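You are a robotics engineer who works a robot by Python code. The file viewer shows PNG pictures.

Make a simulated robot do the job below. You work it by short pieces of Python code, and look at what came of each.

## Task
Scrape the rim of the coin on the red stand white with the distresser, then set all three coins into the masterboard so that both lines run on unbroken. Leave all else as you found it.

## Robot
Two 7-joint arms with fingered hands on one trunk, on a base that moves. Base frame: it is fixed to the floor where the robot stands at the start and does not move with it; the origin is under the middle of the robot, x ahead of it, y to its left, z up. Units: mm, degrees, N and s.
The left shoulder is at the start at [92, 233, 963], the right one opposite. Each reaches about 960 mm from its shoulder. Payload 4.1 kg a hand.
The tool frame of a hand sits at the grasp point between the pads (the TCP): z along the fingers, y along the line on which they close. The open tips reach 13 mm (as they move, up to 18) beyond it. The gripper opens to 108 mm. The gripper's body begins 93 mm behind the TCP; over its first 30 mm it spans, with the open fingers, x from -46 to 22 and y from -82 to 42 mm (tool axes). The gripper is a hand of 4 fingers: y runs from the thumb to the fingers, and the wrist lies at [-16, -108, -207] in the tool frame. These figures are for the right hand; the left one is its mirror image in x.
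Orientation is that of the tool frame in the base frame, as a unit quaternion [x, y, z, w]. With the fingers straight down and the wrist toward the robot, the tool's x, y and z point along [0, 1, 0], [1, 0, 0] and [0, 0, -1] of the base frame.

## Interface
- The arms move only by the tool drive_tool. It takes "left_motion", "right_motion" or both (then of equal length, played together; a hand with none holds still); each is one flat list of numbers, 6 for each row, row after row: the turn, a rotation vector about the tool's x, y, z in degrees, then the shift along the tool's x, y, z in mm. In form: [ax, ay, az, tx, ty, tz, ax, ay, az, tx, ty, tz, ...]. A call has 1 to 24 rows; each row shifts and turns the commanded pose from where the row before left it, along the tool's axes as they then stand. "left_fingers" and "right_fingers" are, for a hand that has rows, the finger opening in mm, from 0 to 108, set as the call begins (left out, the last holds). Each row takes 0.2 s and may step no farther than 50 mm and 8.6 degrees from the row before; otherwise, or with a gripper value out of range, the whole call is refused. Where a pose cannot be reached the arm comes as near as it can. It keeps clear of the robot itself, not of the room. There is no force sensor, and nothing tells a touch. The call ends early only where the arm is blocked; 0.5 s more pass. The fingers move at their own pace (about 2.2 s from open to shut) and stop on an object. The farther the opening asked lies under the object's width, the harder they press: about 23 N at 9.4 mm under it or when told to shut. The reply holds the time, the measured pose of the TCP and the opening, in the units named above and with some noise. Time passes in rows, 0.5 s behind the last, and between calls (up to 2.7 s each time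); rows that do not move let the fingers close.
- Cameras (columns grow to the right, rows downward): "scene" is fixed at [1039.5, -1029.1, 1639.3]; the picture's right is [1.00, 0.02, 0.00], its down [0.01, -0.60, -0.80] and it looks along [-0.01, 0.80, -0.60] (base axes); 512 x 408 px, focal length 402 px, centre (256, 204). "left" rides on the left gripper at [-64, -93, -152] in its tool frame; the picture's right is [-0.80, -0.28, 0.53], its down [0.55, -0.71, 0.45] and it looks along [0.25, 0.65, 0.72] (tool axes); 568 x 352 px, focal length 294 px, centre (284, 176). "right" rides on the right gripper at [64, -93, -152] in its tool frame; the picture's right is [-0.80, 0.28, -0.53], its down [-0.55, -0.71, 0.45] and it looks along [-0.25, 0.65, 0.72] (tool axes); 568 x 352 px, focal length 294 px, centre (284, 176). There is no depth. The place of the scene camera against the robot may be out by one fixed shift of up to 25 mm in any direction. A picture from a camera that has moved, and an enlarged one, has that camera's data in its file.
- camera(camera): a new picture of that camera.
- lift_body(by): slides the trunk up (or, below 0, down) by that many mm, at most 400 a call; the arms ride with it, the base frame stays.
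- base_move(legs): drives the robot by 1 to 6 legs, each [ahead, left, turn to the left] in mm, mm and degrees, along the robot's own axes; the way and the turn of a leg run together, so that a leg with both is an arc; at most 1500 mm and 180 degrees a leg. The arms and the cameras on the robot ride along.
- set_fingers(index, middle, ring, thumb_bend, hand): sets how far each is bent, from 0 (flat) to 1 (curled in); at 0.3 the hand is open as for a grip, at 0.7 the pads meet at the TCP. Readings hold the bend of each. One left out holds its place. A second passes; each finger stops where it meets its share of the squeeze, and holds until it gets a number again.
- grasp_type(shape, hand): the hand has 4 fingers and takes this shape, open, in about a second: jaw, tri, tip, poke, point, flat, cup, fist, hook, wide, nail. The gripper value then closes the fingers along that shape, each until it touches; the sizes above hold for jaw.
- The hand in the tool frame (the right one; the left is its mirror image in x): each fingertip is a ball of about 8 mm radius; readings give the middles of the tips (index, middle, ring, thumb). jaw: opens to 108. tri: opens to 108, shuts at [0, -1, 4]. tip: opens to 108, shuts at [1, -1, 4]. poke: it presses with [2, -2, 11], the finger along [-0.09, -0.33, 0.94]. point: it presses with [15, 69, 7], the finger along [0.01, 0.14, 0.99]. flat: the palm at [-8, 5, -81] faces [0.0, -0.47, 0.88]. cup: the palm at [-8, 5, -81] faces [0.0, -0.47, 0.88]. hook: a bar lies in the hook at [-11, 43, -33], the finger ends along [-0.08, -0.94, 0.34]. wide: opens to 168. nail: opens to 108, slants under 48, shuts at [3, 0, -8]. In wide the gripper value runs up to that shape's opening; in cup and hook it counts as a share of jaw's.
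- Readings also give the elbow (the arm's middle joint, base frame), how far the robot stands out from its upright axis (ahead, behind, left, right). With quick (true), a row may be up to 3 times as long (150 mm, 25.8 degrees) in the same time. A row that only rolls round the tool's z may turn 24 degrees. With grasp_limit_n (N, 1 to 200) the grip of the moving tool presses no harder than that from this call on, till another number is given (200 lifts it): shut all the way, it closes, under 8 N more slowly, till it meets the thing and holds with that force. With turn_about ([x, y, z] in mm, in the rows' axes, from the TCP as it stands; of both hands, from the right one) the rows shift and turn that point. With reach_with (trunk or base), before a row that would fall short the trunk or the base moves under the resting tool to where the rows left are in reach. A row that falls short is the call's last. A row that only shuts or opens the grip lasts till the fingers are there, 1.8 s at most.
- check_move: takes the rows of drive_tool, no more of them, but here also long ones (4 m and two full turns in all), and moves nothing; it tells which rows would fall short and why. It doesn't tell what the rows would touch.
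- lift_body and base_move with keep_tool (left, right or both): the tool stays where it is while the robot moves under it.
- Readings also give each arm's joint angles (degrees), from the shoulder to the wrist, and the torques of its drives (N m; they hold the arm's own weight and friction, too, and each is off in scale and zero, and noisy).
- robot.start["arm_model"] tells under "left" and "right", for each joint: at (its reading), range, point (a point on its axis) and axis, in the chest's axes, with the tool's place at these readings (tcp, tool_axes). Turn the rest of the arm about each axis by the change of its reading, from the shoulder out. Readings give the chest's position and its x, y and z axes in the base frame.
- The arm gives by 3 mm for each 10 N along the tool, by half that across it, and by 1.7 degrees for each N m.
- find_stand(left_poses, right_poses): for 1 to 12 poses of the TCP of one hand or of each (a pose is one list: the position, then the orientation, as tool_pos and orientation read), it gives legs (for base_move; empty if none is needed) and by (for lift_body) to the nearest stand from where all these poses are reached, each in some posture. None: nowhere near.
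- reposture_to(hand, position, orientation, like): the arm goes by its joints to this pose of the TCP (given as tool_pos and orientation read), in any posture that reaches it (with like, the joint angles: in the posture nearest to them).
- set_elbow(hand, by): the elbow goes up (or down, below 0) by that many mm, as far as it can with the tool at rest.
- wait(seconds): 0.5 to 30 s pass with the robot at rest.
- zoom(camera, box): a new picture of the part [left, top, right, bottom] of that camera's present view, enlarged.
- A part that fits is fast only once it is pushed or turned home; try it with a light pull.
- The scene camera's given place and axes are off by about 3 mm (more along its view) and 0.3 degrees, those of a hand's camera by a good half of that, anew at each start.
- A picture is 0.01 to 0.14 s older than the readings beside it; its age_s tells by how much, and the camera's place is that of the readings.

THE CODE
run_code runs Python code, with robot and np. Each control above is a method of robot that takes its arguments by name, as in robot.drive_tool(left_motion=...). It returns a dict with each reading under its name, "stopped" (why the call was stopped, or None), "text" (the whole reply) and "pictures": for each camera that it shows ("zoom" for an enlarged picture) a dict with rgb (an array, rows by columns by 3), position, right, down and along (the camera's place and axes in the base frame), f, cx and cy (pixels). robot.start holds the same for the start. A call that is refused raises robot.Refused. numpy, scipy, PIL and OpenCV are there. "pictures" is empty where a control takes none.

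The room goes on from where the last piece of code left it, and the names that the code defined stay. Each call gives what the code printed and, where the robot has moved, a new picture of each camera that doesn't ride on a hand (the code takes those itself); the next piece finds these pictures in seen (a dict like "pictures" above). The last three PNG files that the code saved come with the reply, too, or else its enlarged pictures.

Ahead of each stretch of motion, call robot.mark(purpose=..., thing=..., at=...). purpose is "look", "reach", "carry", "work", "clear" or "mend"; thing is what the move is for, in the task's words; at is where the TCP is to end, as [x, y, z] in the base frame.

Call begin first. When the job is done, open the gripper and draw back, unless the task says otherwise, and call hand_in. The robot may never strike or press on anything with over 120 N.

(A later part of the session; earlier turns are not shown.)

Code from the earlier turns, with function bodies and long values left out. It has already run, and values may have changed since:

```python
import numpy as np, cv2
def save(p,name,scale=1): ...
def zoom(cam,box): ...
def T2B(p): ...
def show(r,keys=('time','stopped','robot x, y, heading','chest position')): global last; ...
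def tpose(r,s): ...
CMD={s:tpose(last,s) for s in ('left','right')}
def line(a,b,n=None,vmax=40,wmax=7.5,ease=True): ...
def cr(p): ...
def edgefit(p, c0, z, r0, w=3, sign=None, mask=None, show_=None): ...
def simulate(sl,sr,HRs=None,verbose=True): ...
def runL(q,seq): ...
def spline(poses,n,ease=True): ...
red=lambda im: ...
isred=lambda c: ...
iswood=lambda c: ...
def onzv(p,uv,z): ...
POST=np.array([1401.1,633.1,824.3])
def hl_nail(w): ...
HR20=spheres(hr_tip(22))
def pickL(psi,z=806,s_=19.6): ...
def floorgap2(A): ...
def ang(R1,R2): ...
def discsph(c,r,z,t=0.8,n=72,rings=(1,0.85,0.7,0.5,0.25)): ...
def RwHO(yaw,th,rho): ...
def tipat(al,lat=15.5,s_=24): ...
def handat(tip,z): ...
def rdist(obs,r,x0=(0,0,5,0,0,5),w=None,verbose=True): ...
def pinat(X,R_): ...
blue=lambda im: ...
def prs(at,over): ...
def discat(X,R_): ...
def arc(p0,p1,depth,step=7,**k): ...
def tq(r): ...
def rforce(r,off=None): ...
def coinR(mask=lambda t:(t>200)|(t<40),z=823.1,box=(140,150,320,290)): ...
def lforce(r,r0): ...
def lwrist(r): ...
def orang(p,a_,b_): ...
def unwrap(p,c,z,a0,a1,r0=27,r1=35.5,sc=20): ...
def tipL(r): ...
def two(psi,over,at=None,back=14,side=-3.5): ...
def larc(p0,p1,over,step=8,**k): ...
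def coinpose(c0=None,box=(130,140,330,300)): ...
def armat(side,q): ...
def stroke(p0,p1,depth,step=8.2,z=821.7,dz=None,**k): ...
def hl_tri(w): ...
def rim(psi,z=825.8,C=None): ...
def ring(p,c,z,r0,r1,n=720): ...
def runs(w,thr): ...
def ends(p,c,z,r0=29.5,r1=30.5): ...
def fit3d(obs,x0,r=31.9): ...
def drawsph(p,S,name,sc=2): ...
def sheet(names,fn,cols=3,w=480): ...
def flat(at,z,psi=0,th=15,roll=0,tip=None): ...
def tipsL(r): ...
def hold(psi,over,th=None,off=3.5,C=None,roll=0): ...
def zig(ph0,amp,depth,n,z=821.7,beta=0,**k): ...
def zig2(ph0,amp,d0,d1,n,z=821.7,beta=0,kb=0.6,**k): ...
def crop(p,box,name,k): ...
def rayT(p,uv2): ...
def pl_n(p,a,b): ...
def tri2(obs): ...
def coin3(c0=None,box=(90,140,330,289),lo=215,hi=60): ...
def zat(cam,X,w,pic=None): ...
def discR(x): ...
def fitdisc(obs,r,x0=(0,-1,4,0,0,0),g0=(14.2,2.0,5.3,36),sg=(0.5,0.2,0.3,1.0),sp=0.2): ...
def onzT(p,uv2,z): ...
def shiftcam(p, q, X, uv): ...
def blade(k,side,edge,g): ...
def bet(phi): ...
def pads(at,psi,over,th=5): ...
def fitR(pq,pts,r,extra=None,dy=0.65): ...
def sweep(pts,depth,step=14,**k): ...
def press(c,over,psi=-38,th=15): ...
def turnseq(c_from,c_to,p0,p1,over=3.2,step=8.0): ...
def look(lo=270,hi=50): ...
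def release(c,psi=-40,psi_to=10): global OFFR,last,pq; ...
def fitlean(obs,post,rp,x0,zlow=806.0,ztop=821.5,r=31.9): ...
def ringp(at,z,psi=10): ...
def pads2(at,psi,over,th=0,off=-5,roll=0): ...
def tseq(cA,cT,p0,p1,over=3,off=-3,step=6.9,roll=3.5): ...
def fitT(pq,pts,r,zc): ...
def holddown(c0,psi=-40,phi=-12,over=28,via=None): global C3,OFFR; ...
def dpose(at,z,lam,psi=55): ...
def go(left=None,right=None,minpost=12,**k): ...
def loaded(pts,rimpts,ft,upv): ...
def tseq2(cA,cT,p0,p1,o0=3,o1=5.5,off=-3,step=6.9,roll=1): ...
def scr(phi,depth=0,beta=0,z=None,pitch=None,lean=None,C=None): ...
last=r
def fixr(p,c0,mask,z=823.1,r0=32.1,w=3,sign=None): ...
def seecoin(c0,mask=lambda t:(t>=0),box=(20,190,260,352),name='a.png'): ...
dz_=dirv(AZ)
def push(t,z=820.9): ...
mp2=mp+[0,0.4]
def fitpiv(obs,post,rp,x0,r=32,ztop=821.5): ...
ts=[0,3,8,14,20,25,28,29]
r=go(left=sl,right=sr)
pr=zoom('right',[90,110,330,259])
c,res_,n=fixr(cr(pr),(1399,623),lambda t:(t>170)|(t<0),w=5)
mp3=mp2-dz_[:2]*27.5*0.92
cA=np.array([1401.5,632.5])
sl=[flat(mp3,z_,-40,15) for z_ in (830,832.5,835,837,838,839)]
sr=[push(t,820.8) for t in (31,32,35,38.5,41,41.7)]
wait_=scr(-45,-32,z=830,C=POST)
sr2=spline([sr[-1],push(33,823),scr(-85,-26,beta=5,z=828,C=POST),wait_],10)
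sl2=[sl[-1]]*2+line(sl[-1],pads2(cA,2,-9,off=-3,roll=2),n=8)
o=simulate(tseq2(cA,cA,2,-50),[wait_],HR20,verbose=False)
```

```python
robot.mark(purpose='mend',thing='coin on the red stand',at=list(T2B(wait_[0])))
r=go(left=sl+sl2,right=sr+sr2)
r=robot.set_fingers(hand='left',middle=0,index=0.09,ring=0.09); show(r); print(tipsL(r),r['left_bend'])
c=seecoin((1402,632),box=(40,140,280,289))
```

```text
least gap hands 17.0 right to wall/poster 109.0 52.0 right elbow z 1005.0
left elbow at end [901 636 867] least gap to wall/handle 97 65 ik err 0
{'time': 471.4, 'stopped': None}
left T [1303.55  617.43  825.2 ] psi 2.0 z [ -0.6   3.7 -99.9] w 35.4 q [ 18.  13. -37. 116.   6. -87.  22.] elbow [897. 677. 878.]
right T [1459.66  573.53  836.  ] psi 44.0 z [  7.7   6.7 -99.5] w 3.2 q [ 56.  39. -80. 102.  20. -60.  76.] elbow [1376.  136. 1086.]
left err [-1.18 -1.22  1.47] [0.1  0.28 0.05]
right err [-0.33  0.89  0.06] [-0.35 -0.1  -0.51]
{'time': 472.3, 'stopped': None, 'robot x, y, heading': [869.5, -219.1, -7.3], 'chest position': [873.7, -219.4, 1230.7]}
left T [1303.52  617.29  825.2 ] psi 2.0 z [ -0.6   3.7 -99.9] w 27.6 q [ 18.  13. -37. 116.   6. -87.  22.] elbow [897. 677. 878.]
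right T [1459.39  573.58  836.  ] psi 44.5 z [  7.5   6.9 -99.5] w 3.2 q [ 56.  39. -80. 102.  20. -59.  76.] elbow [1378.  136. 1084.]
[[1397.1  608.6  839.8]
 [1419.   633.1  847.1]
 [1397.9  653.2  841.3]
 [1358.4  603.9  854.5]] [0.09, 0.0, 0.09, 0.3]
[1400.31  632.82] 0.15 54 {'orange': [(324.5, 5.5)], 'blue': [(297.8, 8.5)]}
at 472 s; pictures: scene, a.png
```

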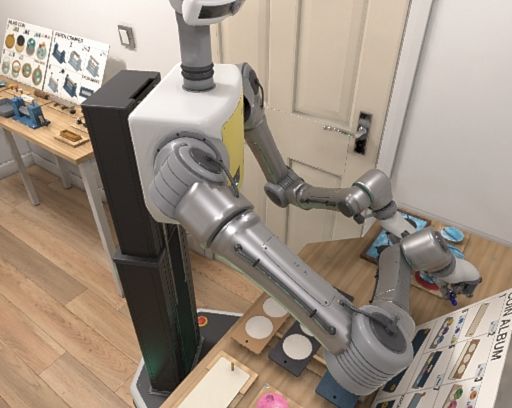

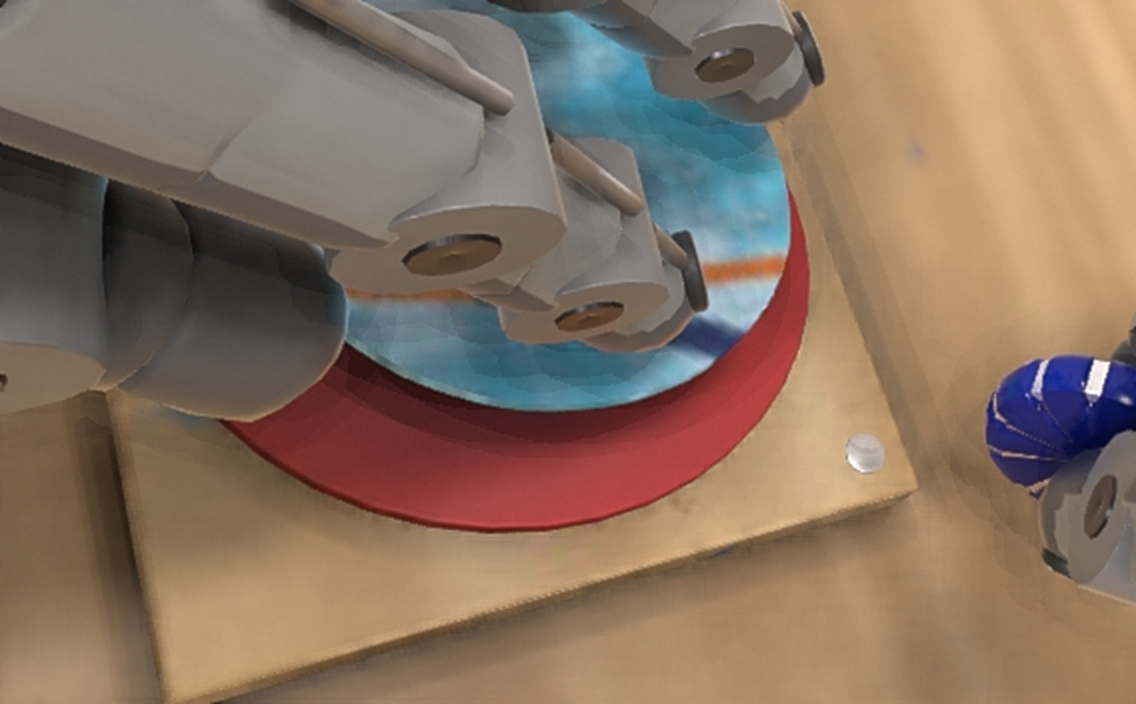

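```python
cA=np.array([1400.8,633.3]); cT=np.array([1400.0,634.0])
robot.mark(purpose='work',thing='coin on the red stand',at=list(T2B(pads2(cT,-46,-6,off=-3,roll=1.5)[0])))
r=robot.set_elbow(hand='left',by=-50); show(r)
o=runL(np.array(last['left_joint angles']),tseq2(cA,cT,2,-46,3,4.5)); print(o[-1])
pe=-46 if o[-1,-1]>70 else -36
sl=line(CMD['left'],pads2(cA,2,3.2,off=-3,roll=1.5),n=3)+[pads2(cA,2,3.4,off=-3,roll=1.5)]+tseq2(cA,cT,2,pe,3.6,4.8,step=12,roll=1.5)+[pads2(cT,pe,o_,off=-3,roll=1.5) for o_ in (3.5,1,-2,-6)]
r=go(left=sl,quick=True); print(pe,tipsL(r),r['left_bend'])
c=seecoin((1400.5,633),box=(40,120,280,269))
```

```text
{'time': 473.2, 'stopped': None, 'robot x, y, heading': [869.5, -219.1, -7.3], 'chest position': [873.5, -220.7, 1229.1]}
left T [1304.58  616.8   825.3 ] psi 2.4 z [  -0.3    3.  -100. ] w 27.6 q [ 13.  -1. -27. 114.  -1. -89.   6.] elbow [905. 584. 863.]
right T [1459.56  572.98  836.  ] psi 44.5 z [  7.5   6.9 -99.5] w 3.5 q [ 56.  39. -80. 102.  20. -59.  76.] elbow [1378.  136. 1084.]
[ 26  17 -17 100  50 -88 -37   0 937 728 912  73  87]
left elbow at end [939 728 913] least gap to wall/handle 74 85 ik err 0
{'time': 476.1, 'stopped': None}
left T [1323.33  695.09  821.4 ] psi -45.7 z [   2.1    2.2 -100. ] w 27.8 q [ 29.  28. -28. 104.  58. -79. -29.] elbow [919. 785. 947.]
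right T [1458.96  574.38  836.4 ] psi 44.5 z [  7.7   6.7 -99.5] w 3.5 q [ 56.  39. -80. 102.  20. -59.  76.] elbow [1378.  136. 1084.]
left err [-1.52 -1.46  0.58] [ 0.22 -0.11  0.26]
-46 [[1380.5  619.7  836.6]
 [1412.7  620.3  843.6]
 [1411.9  648.5  837.5]
 [1350.4  645.7  851. ]] [0.09, 0.0, 0.09, 0.31]
[1398.14  633.36] 0.3 65 {'orange': [(276.6, 5.5)], 'blue': [(83.8, 10.5), (249.1, 9.5)]}
at 476 s; pictures: scene, a.png
```

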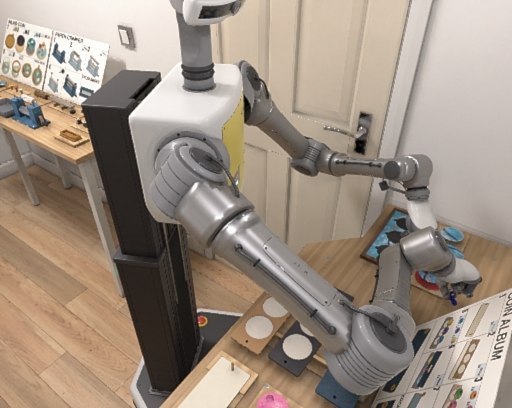

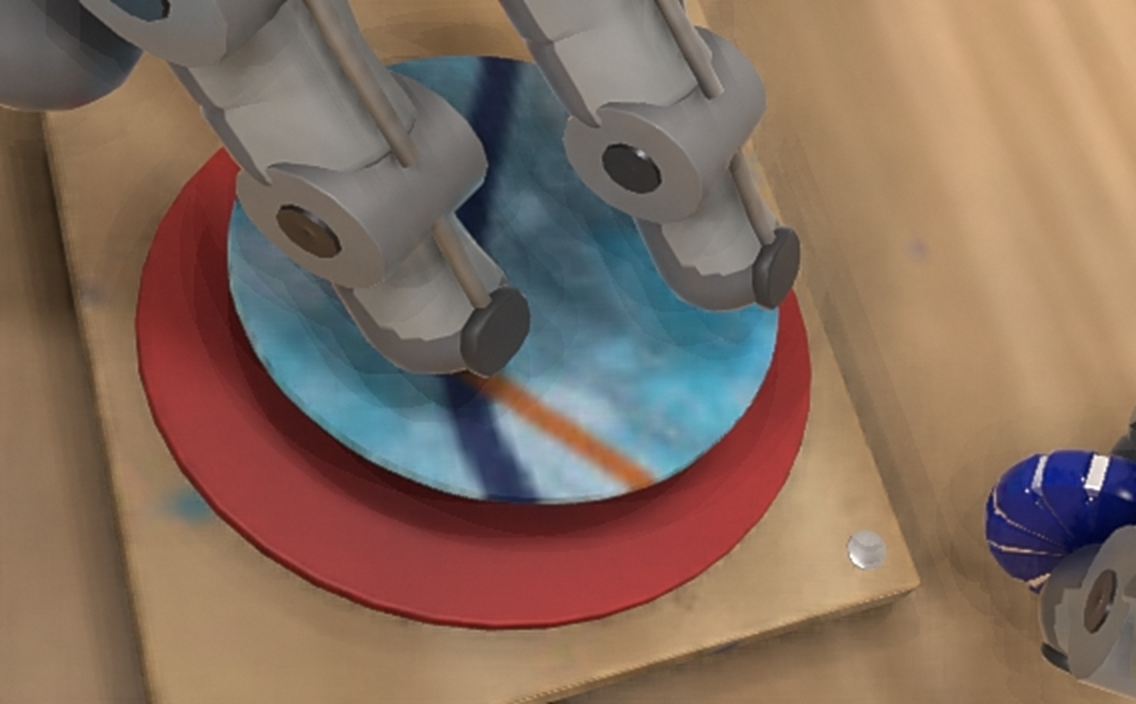

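```python
robot.mark(purpose='reach',thing='coin on the red stand',at=list(T2B(press(c,28,-40)[0])))
r=robot.grasp_type(hand='left',shape='flat'); last=r
r=robot.set_elbow(hand='left',by=-50); show(r)
NOTCH=np.array([20.3,0.3,6.0]); ZN=823.0
holddown((1399.0,633.0),psi=-40,phi=-45,over=26)
```

```text
{'time': 478.1, 'stopped': None, 'robot x, y, heading': [869.5, -219.1, -7.3], 'chest position': [872.8, -220.0, 1230.6]}
left T [1323.27  695.54  821.3 ] psi -45.6 z [   2.2    1.8 -100. ] w 103.6 q [ 25.   7.  -7. 102.  42. -98. -44.] elbow [958. 670. 899.]
right T [1459.24  573.97  836.  ] psi 44.5 z [  7.5   6.9 -99.5] w 3.5 q [ 56.  39. -80. 102.  20. -59.  76.] elbow [1375.  136. 1085.]
least gap hands 54.0 right to wall/poster 111.0 54.0 right elbow z 1072.0
left elbow at end [967 674 903] least gap to wall/handle 85 120 ik err 0
{'time': 480.8, 'stopped': None}
left T [1299.92  701.09  823.8 ] psi -39.4 z [-13.4  13.1 -98.2] w 103.6 q [ 26.  16. -20. 105.  40. -98. -27.] elbow [943. 717. 911.]
right T [1442.    590.76  829.1 ] psi 44.5 z [  7.7   6.7 -99.5] w 3.5 q [ 56.  36. -80. 101.  19. -61.  77.] elbow [1370.  152. 1073.]
left err [ 1.48 -2.52 10.44] [-2.   -3.85  0.43]
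right err [-0.41  1.83  0.16] [-0.37 -0.12 -0.03]
[[1372.8  623.3  829.2]
 [1401.8  631.9  828. ]
 [1405.4  659.   830.2]
 [1336.1  652.4  843. ]] [0.0, 0.0, 0.0, 0.3] [-6.94  0.57 -5.59 -9.82 -0.05 -2.69 -0.12]
coin [1400.38  632.93   31.98] 0.07 {'orange': [(175.7, 5.5), (277.3, 6.0)], 'blue': [(205.6, 2.5), (250.1, 8.0)]}
[[ 25.  30.  36.  36.  34.  28.  24.  21.]
 [ 22.  32.  59.  83. 102. 108. 108. 111.]]
at 481 s; pictures: scene, a.png, r.png
```

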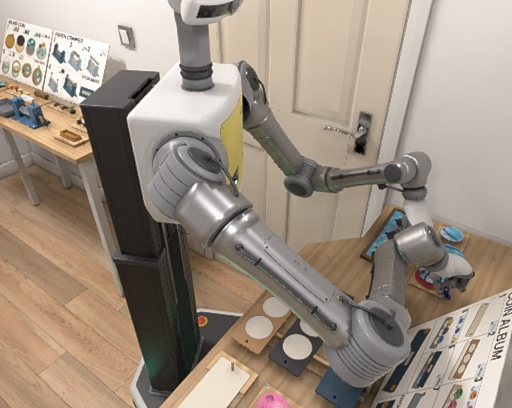

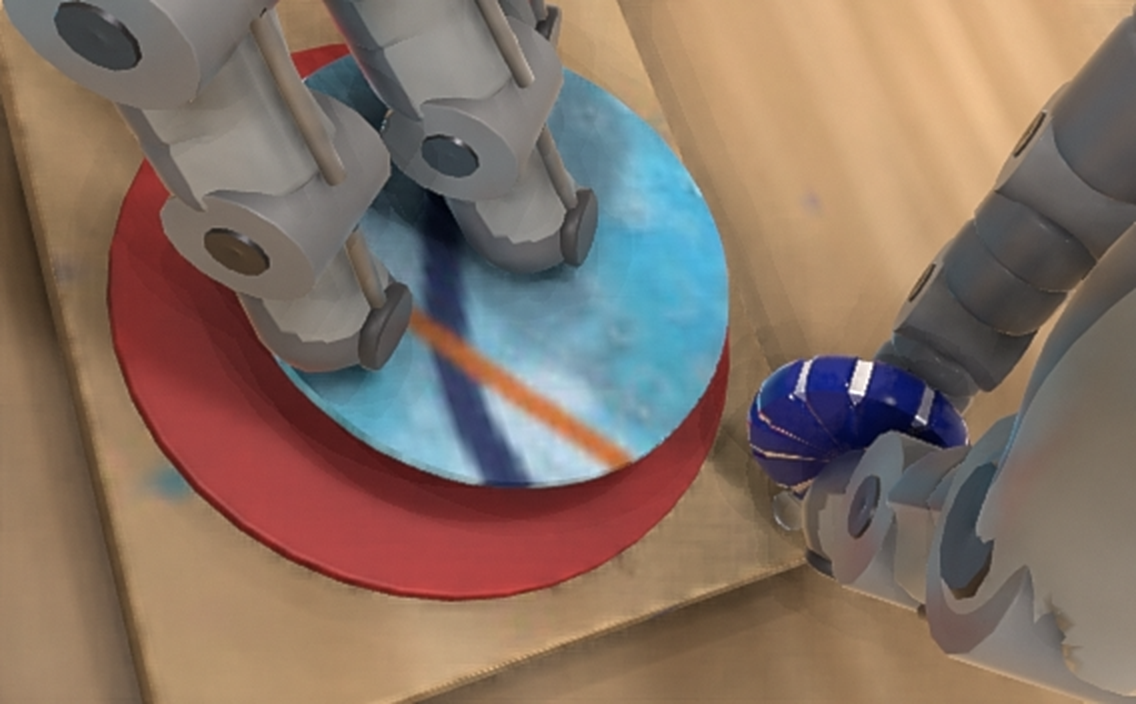

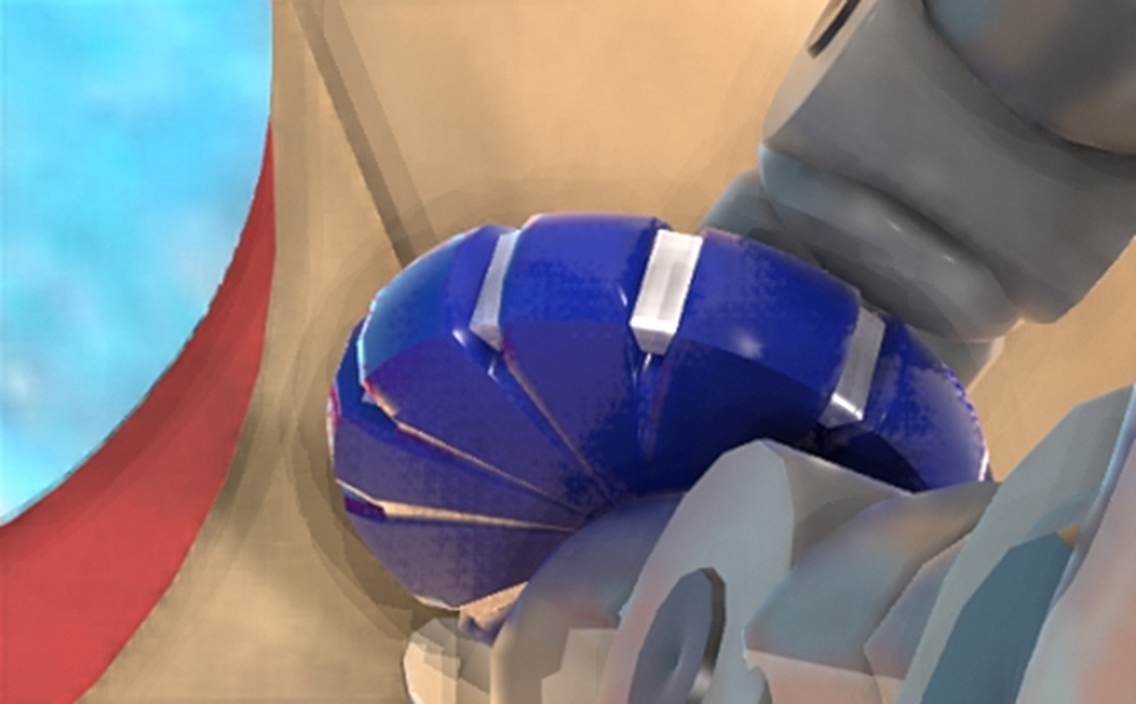

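```python
NOTCH=np.array([20.3,0.3,5.3]); ZN=822.6
robot.mark(purpose='work',thing='rim of the coin on the red stand',at=list(T2B(scr(-99,4)[0])))
r=go(right=line(CMD['right'],scr(-45,2.5),n=3)); c=look(lo=250,hi=55)
```

```text
least gap hands 44.0 right to wall/poster 129.0 75.0 right elbow z 1068.0
{'time': 481.9, 'stopped': None}
left T [1301.51  700.72  825.1 ] psi -39.3 z [-13.   12.7 -98.3] w 0.0 q [ 26.  16. -19. 105.  40. -98. -27.] elbow [943. 717. 911.]
right T [1435.22  595.32  828.6 ] psi 44.3 z [  7.7   6.7 -99.5] w 4.6 q [ 57.  35. -81. 100.  18. -61.  78.] elbow [1369.  156. 1073.]
right err [ 0.29 -1.6   0.76] [-0.36 -0.11 -0.27]
[1402.1  634.7  827.7] [[0.8, 7.7, 4.2], [0.9, -9.9, 1.5]] F [-2.8  0.6]
coin [1398.94  631.44   31.85] 0.06 {'orange': [(175.8, 7.0), (277.4, 6.0)], 'blue': [(250.5, 8.0)]}
notch [1421.69  610.43  823.24] 31.0 phi -42.7
at 482 s; pictures: scene, a.png, r.png
```

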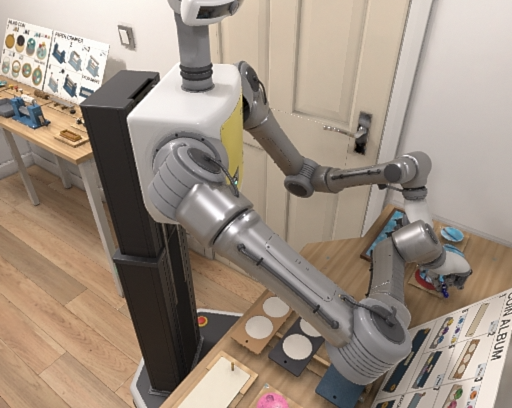

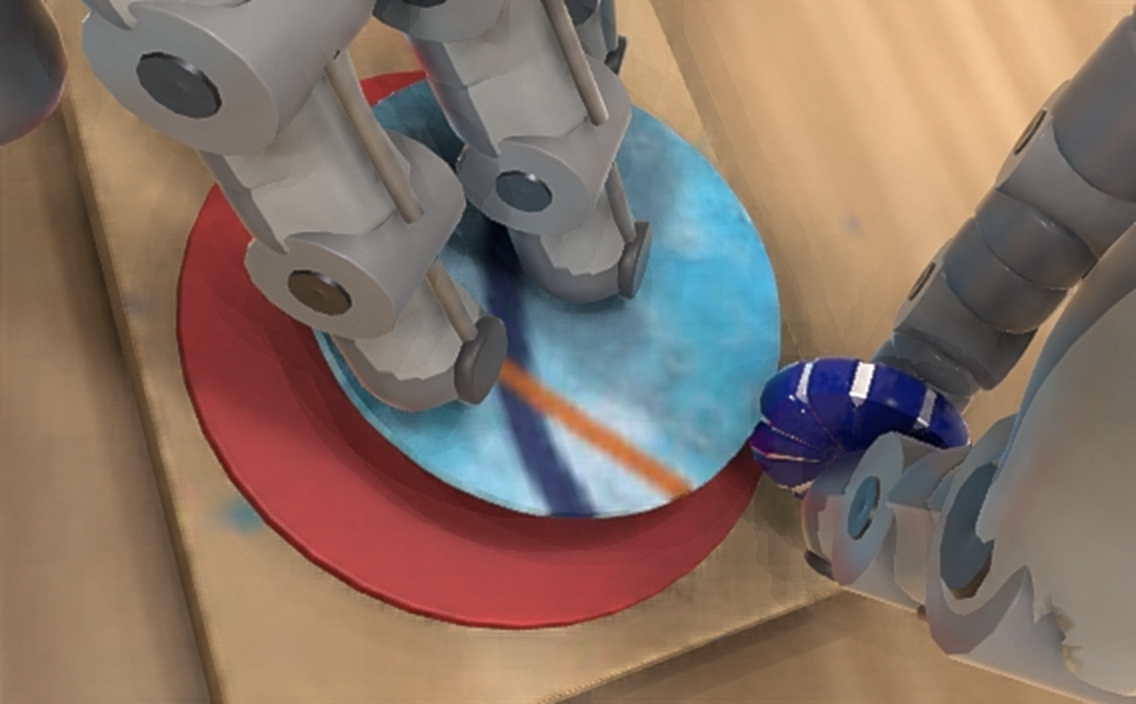

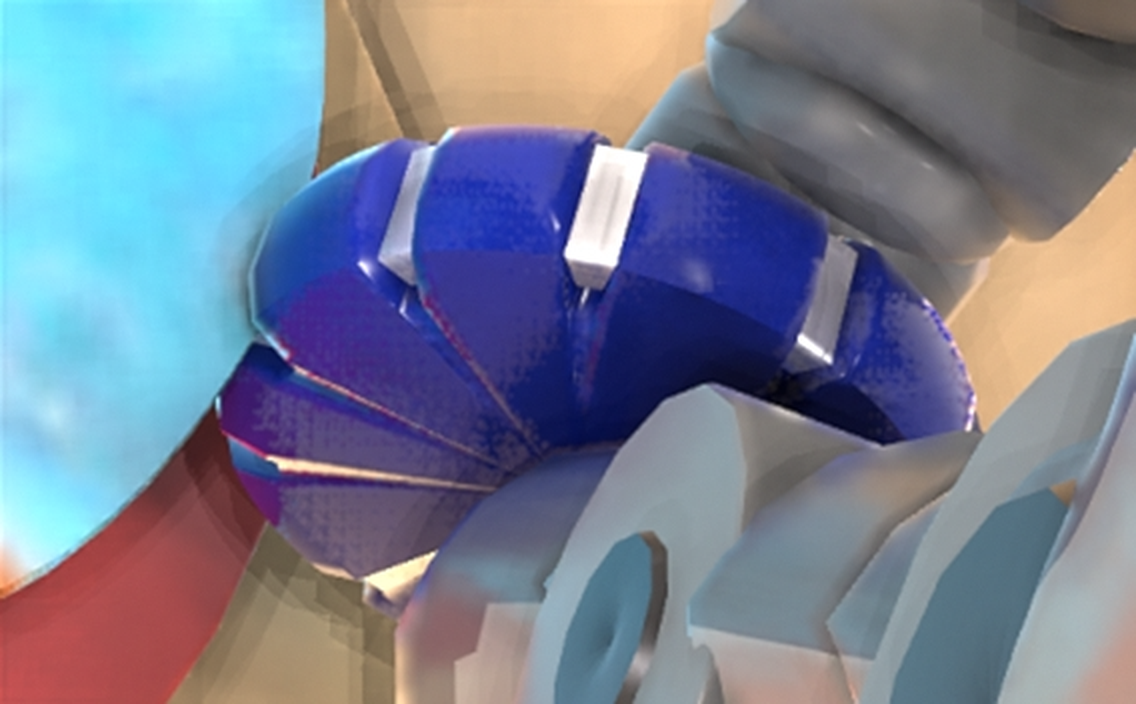

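```python
C3=np.array([1399.6,632.2,823.1])
r=go(right=sweep([-45,12,-97,12,-70],4.0,step=17),quick=True); c=look(lo=240,hi=70)
```

```text
least gap hands 23.0 right to wall/poster 77.0 12.0 right elbow z 954.0
Traceback (most recent call last):
  File "code323", line 2, in <module>
    r=go(right=sweep([-45,12,-97,12,-70],4.0,step=17),quick=True); c=look(lo=240,hi=70)
  File "code261", line 11, in go
    assert o[:,4].min()>=minpost and o[:,3].min()>=15 and o[:,9].min()>=900,'right arm too near'
           ^^^^^^^^^^^^^^^^^^^^^^^^^^^^^^^^^^^^^^^^^^^^^^^^^^^^^^^^^^^^^^^^
AssertionError: right arm too near
at 482 s; pictures: none, as the robot has not moved
```

```python
r=go(right=sweep([-45,9,-97,9,-70],4.0,step=16),quick=True); c=look(lo=240,hi=70)
```

```text
least gap hands 23.0 right to wall/poster 82.0 15.0 right elbow z 972.0
{'time': 488.6, 'stopped': None}
left T [1300.69  701.38  826.9 ] psi -39.1 z [-12.   12.5 -98.5] w 103.9 q [ 26.  16. -19. 106.  41. -98. -27.] elbow [944. 718. 913.]
right T [1415.69  585.78  829.5 ] psi 21.6 z [ 10.5   3.  -99.4] w 4.0 q [ 52.  27. -76. 101.  12. -85.  92.] elbow [1346.  187. 1032.]
right err [-0.16 -0.81  1.66] [-0.45 -0.47  0.04]
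[1398.   636.7  827.3] [[2.6, 8.3, 3.7], [0.9, -9.9, 1.5]] F [-2.5  1.3]
coin [1396.28  637.37   32.03] 0.04 {'orange': [(162.1, 5.0), (285.2, 6.0)], 'blue': [(258.5, 10.0)]}
notch [1409.08  604.93  824.05] 34.9 phi -68.5
at 489 s; pictures: scene, a.png, r.png
```

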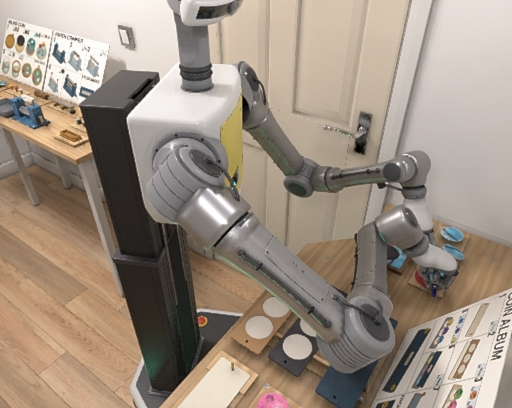

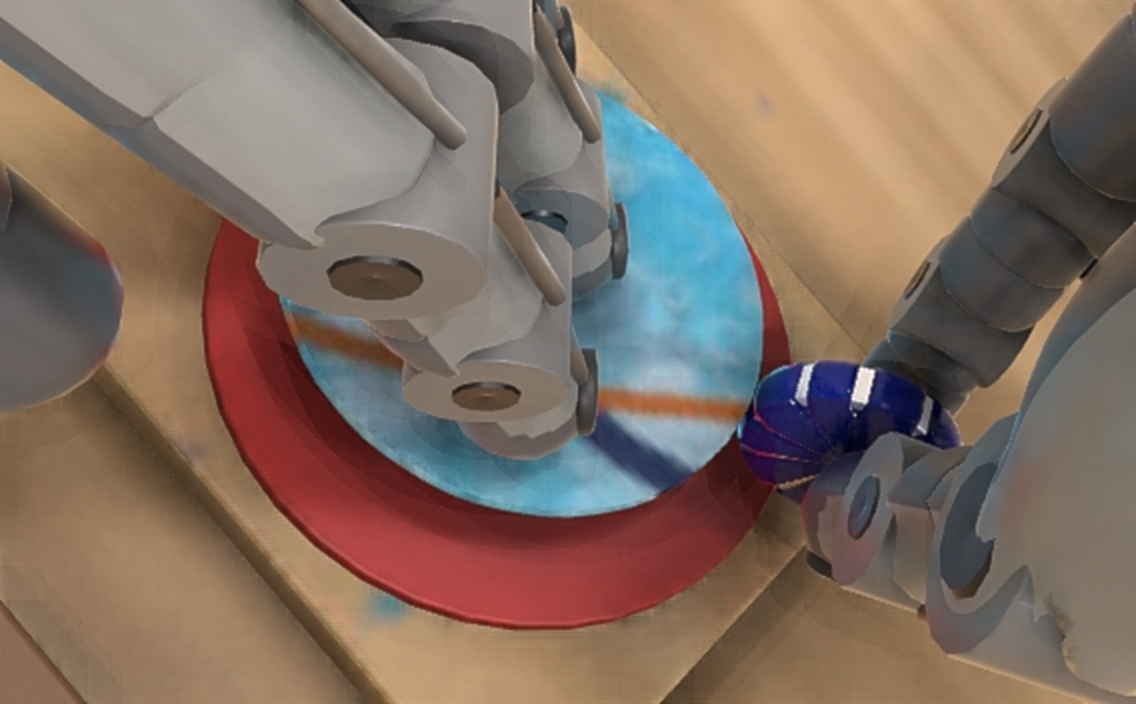

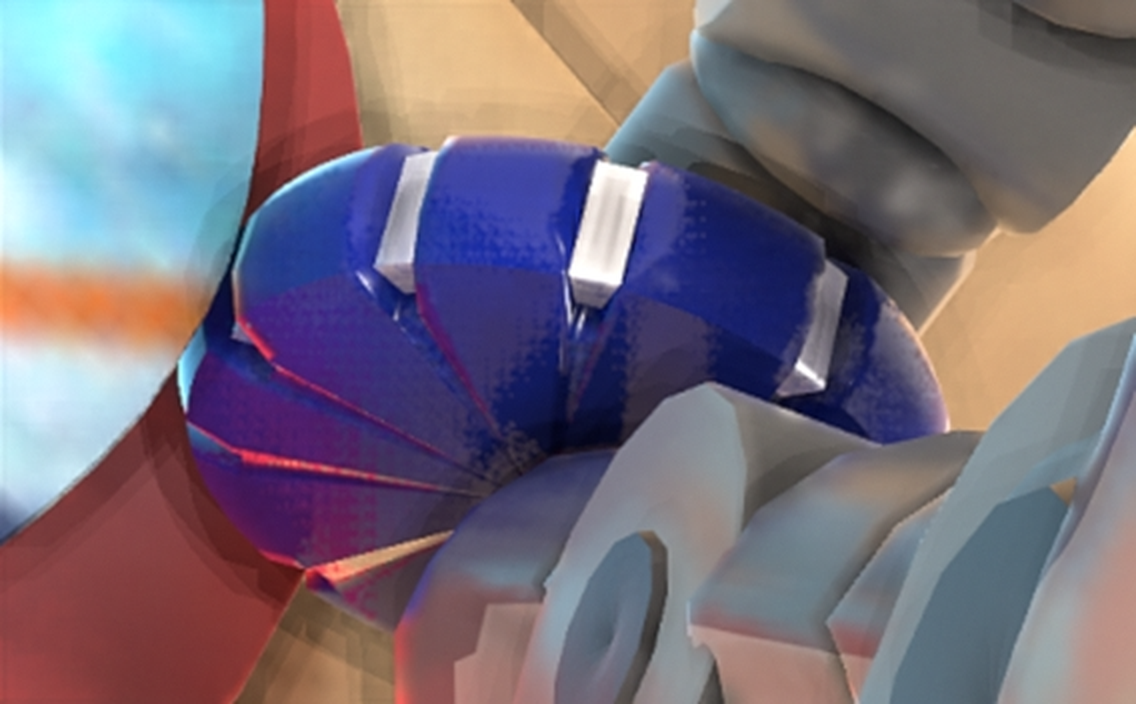

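```python
pq=zoom('right',[235,208,305,251])
pts=[(2,1,1,(596,162)),(2,1,-1,(647,170)),(2,-1,1,(569,272)),(2,-1,-1,(618,281)),(3,1,1,(409,156)),(3,1,-1,(437,152)),(3,-1,1,(376,268)),(1,1,-1,(846,278)),(1,-1,-1,(824,382)),(4,-1,1,(236,322))]
nt,Rd=fitR(pq,pts,last)
P,R=tpose(last,'right'); n_=P+R@nt; print(n_,np.linalg.norm(n_[:2]-c[:2]))
# the same fit for the picture taken when the rim was seated
pts0=[(2,1,1,(595,146)),(2,1,-1,(647,153)),(2,-1,1,(567,252)),(2,-1,-1,(616,262)),(3,1,1,(413,150)),(3,1,-1,(434,146)),(3,-1,1,(380,254)),(1,1,-1,(857,250)),(1,-1,-1,(833,358)),(4,-1,1,(255,325))]
nt0,Rd0=fitR(pq,pts0,last)
```

```text
centre [5.9 0.6 3.5] tilts [ 3.7 -2.2 10.7] notch [19.6 -0.1  5.2] normal [ 0.99 -0.05  0.13] axis [0.04 1.   0.06] res 4.3
[1408.96  604.14  824.11] 35.56866941870302
centre [5.6 0.6 2. ] tilts [ 3.7 -1.6  5.6] notch [19.   0.   4.9] normal [ 0.98 -0.04  0.21] axis [0.03 1.   0.06] res 4.3
at 489 s; pictures: 914_zoom.png
```

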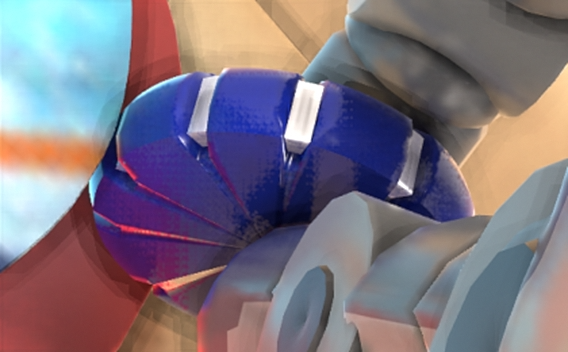

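```python
NOTCH=np.array([20.2,0.0,5.5]); YAW=-1.5; PIT=-4.5; ZN=822.2; C3=np.array([1396.2,637.5,823.1])
r=go(right=line(CMD['right'],scr(-70,3.0,beta=bet(-70)),n=2)+sweep([-70,-95,-40],3.6,step=14),quick=True); c=look(lo=250,hi=55)
```

```text
least gap hands 23.0 right to wall/poster 133.0 83.0 right elbow z 1012.0
{'time': 490.7, 'stopped': None}
left T [1299.81  702.83  826.6 ] psi -38.7 z [-11.9  12.3 -98.5] w 103.9 q [ 26.  16. -19. 106.  41. -98. -27.] elbow [939. 721. 910.]
right T [1434.64  604.99  827.9 ] psi 51.3 z [  5.6   4.6 -99.7] w 4.8 q [ 57.  34. -80.  99.  24. -57.  69.] elbow [1372.  165. 1075.]
right err [ 1.07 -1.27  0.22] [-0.87 -0.38 -0.27]
[1398.2  640.3  827.2] [[2.3, 6.8, 2.9], [1.2, -10.3, 3.0]] F [-5.5 -2.9]
coin [1397.19  641.38   32.2 ] 0.05 {'orange': [(287.6, 5.5)], 'blue': [(209.7, 4.0), (213.4, 2.5), (260.7, 8.0)]}
notch [1419.2   617.89  822.12] 32.2 phi -46.9
at 491 s; pictures: scene, a.png, r.png
```

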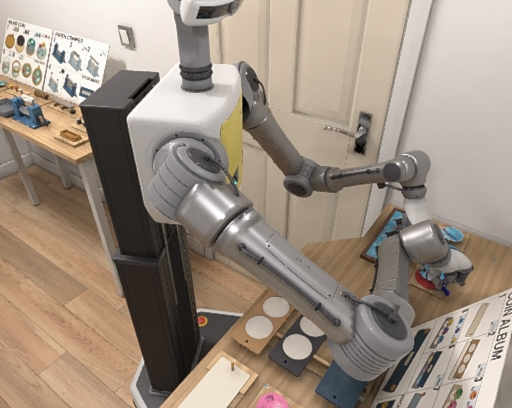

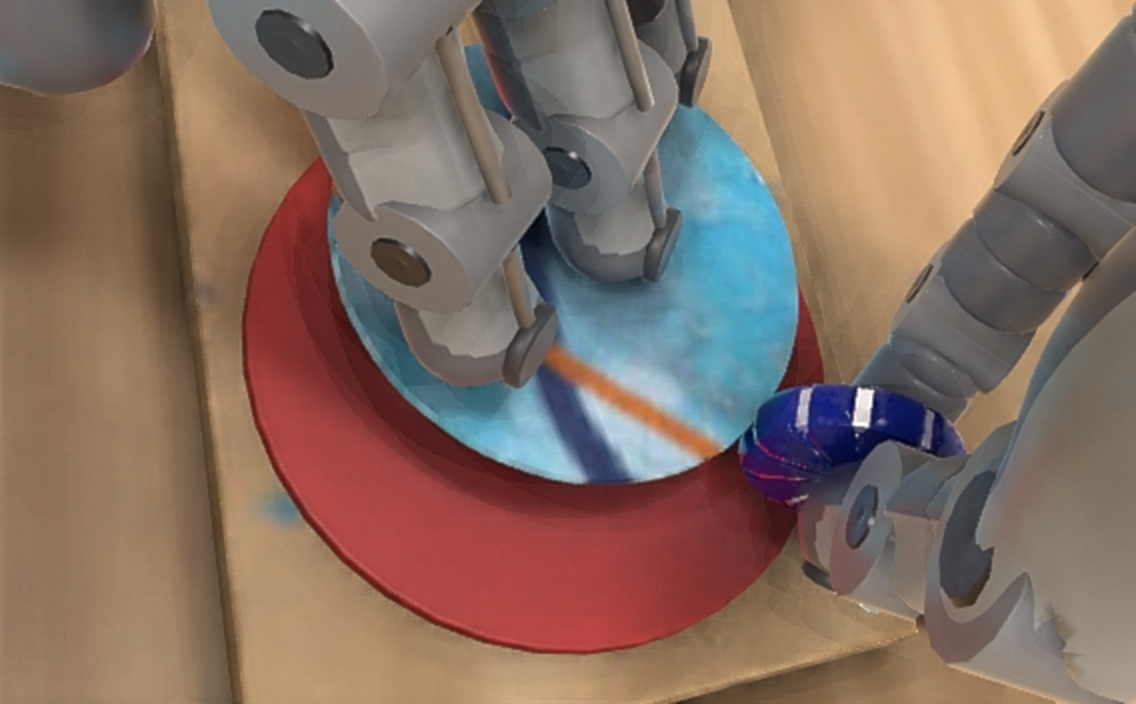

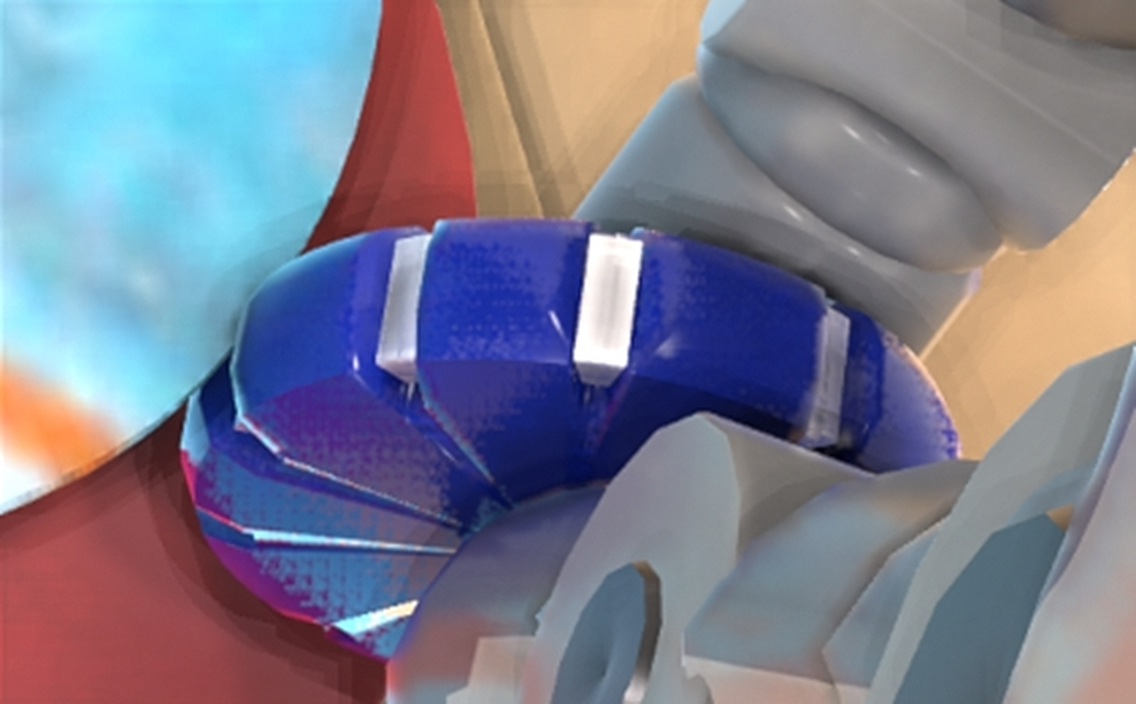

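```python
pq=zoom('right',[235,208,305,251])
pts=[(2,1,1,(589,234)),(2,1,-1,(642,240)),(2,-1,1,(574,361)),(2,-1,-1,(626,368)),(3,1,1,(396,239)),(3,1,-1,(432,235)),(3,-1,1,(377,360)),(1,1,-1,(850,320)),(1,-1,-1,(837,442)),(4,-1,1,(238,422))]
nt,Rd=fitR(pq,pts,last)
P,R=tpose(last,'right'); n_=P+R@nt; print(n_,np.linalg.norm(n_[:2]-c[:2]), 'centre',P+R@(nt-Rd@blade(4,0,0,(13.78,1.85,5.2,0,36))))
print(last['right_fingertips'],last['right_bend'])
```

```text
centre [ 3.8 -1.3  4.9] tilts [  1.  -11.   11.6] notch [17.3 -3.9  6.4] normal [ 0.98 -0.19  0.11] axis [0.19 0.98 0.02] res 2.5
[1419.09  613.05  821.  ] 35.809088799742305 centre [1431.13  606.62  822.88]
[[2.3, 6.8, 2.9], [-9.1, -3.6, -63.8], [-27.1, -4.2, -71.8], [1.2, -10.3, 3.0]] [0.7, 1.0, 1.0, 0.68]
at 491 s; pictures: 919_zoom.png
```

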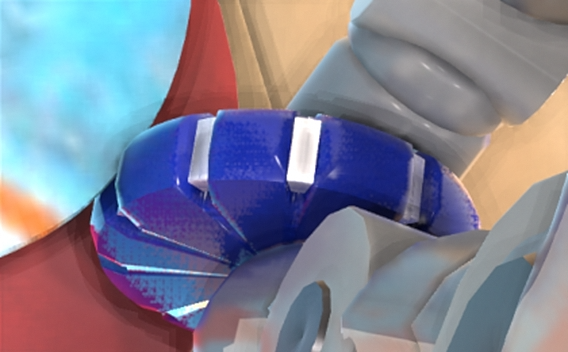

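```python
NOTCH=np.array([17.6,-3,6.5]); YAW=-8; PIT=-2.5; ZN=823.6
hp=np.array([1399.0+4,633.0-7.5]); C3=np.array([1399.5,635.0,823.1])
sl=[CMD['left']]+line(CMD['left'],press(hp,28,-40),n=3)+[press(hp,28,-40)]
sr=line(CMD['right'],scr(-45,-5),n=3)+[scr(-45,-5)]*2
r=go(left=sl,right=sr); c=look(lo=250,hi=55); OFFR=tq(r)
```

```text
least gap hands 41.0 right to wall/poster 123.0 75.0 right elbow z 1077.0
left elbow at end [956 718 915] least gap to wall/handle 107 101 ik err 0
{'time': 492.9, 'stopped': None}
left T [1305.46  697.98  824.8 ] psi -38.2 z [-11.5  11.7 -98.7] w 103.9 q [ 26.  15. -19. 105.  40. -97. -26.] elbow [944. 715. 909.]
right T [1441.52  601.35  829.9 ] psi 52.6 z [  2.9   3.3 -99.9] w 3.0 q [ 58.  36. -80.  98.  28. -55.  66.] elbow [1379.  158. 1084.]
left err [ 3.36  1.61 13.44] [-2.67 -5.13  1.55]
right err [ 0.1   1.   -0.32] [-0.08 -0.13 -0.43]
[1403.9  634.1  827.4] [[0.8, 9.2, 3.7], [1.5, -9.0, 2.9]] F [ 0.3 -0.6]
coin [1400.64  633.85   31.95] 0.06 {'orange': [(288.3, 6.0)], 'blue': [(110.9, 2.0), (113.1, 2.0), (195.9, 4.5), (261.2, 9.0)]}
notch [1425.91  609.88  823.23] 34.8 phi -43.5
at 493 s; pictures: scene, a.png, r.png
```

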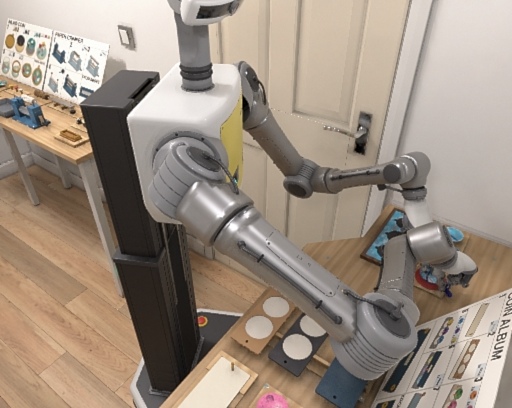

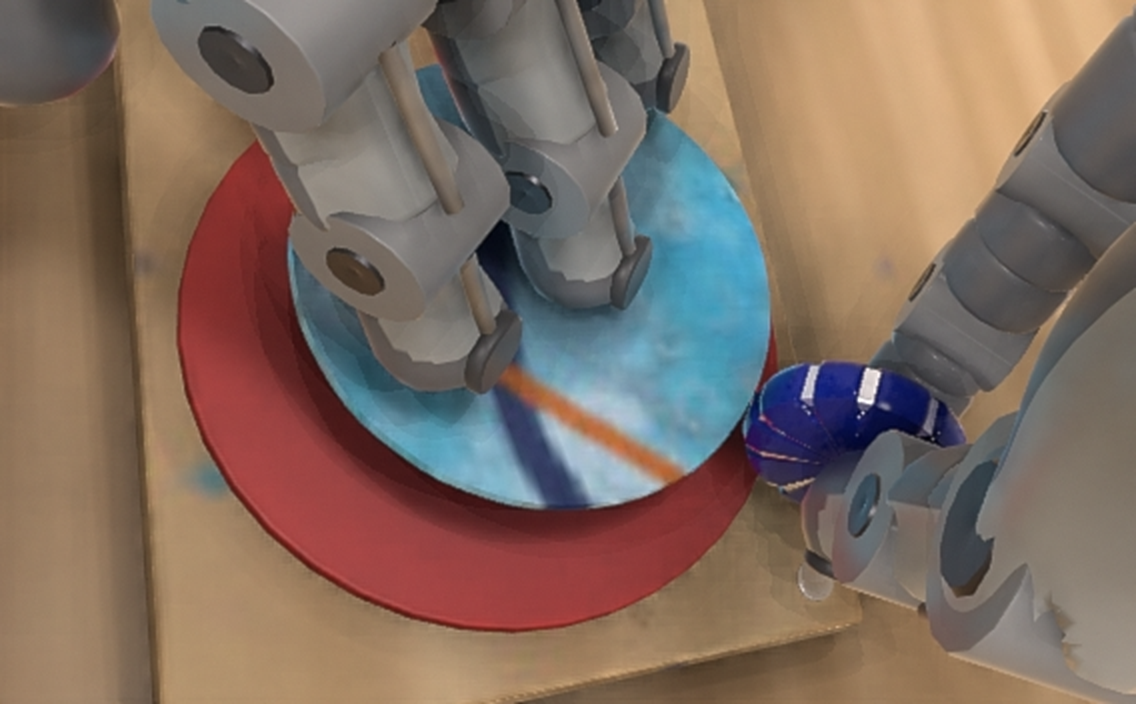

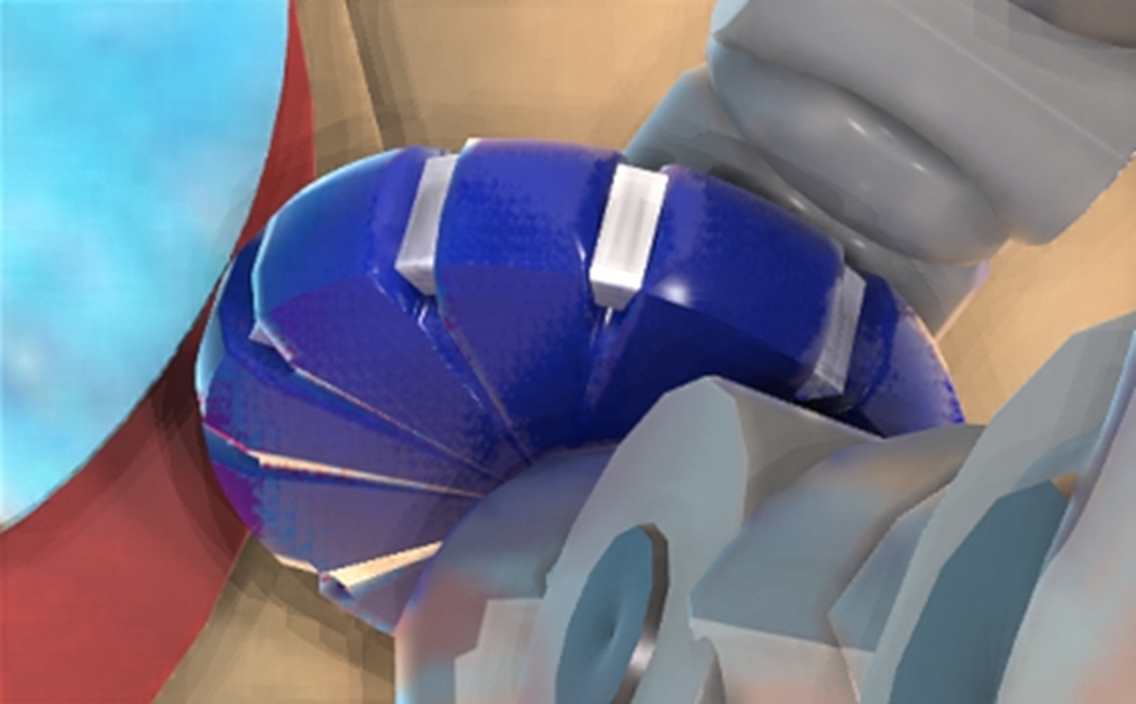

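```python
pq=zoom('right',[235,208,305,251])
pts=[(2,1,1,(620,164)),(2,1,-1,(668,173)),(2,-1,1,(591,268)),(2,-1,-1,(639,279)),(3,1,1,(428,158)),(3,1,-1,(458,155)),(3,-1,1,(397,264)),(1,1,-1,(864,282)),(1,-1,-1,(842,388)),(4,-1,1,(254,322))]
nt,Rd=fitR(pq,pts,last)
NOTCH=nt.copy(); YAW=0; PIT=-4; ZN=823.4; C3=np.array([1400.6,633.8,823.1])
robot.mark(purpose='work',thing='rim of the coin on the red stand',at=list(T2B(scr(-95,3)[0])))
r=go(right=line(CMD['right'],scr(-45,-2),n=2)+[scr(-45,1),scr(-45,2.5)]); c=look(lo=250,hi=55)
```

```text
centre [2.2 0.8 5.7] tilts [ 5.1 -2.5 12.6] notch [15.9  0.1  6.9] normal [ 0.99 -0.05  0.09] axis [0.04 1.   0.09] res 3.4
least gap hands 34.0 right to wall/poster 127.0 79.0 right elbow z 1066.0
{'time': 494.2, 'stopped': None}
left T [1305.52  697.53  826.6 ] psi -38.2 z [-11.5  11.7 -98.7] w 103.9 q [ 26.  15. -19. 105.  40. -97. -26.] elbow [942. 718. 911.]
right T [1435.96  598.49  831.6 ] psi 44.4 z [  5.8   3.7 -99.8] w 3.0 q [ 57.  34. -79. 100.  22. -63.  75.] elbow [1370.  166. 1070.]
right err [ 3.58 -2.7   1.28] [-0.7  -0.46 -0.62]
[1403.6  633.7  828.3] [[0.8, 9.2, 3.7], [1.0, -9.2, 2.1]] F [-9.6  5.6]
coin [1399.62  635.55   31.84] 0.05 {'orange': [(164.3, 5.0), (288.3, 6.0)], 'blue': [(261.5, 8.5)]}
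notch [1425.3   610.2   824.45] 36.1 phi -44.6
at 494 s; pictures: scene, a.png, r.png
```

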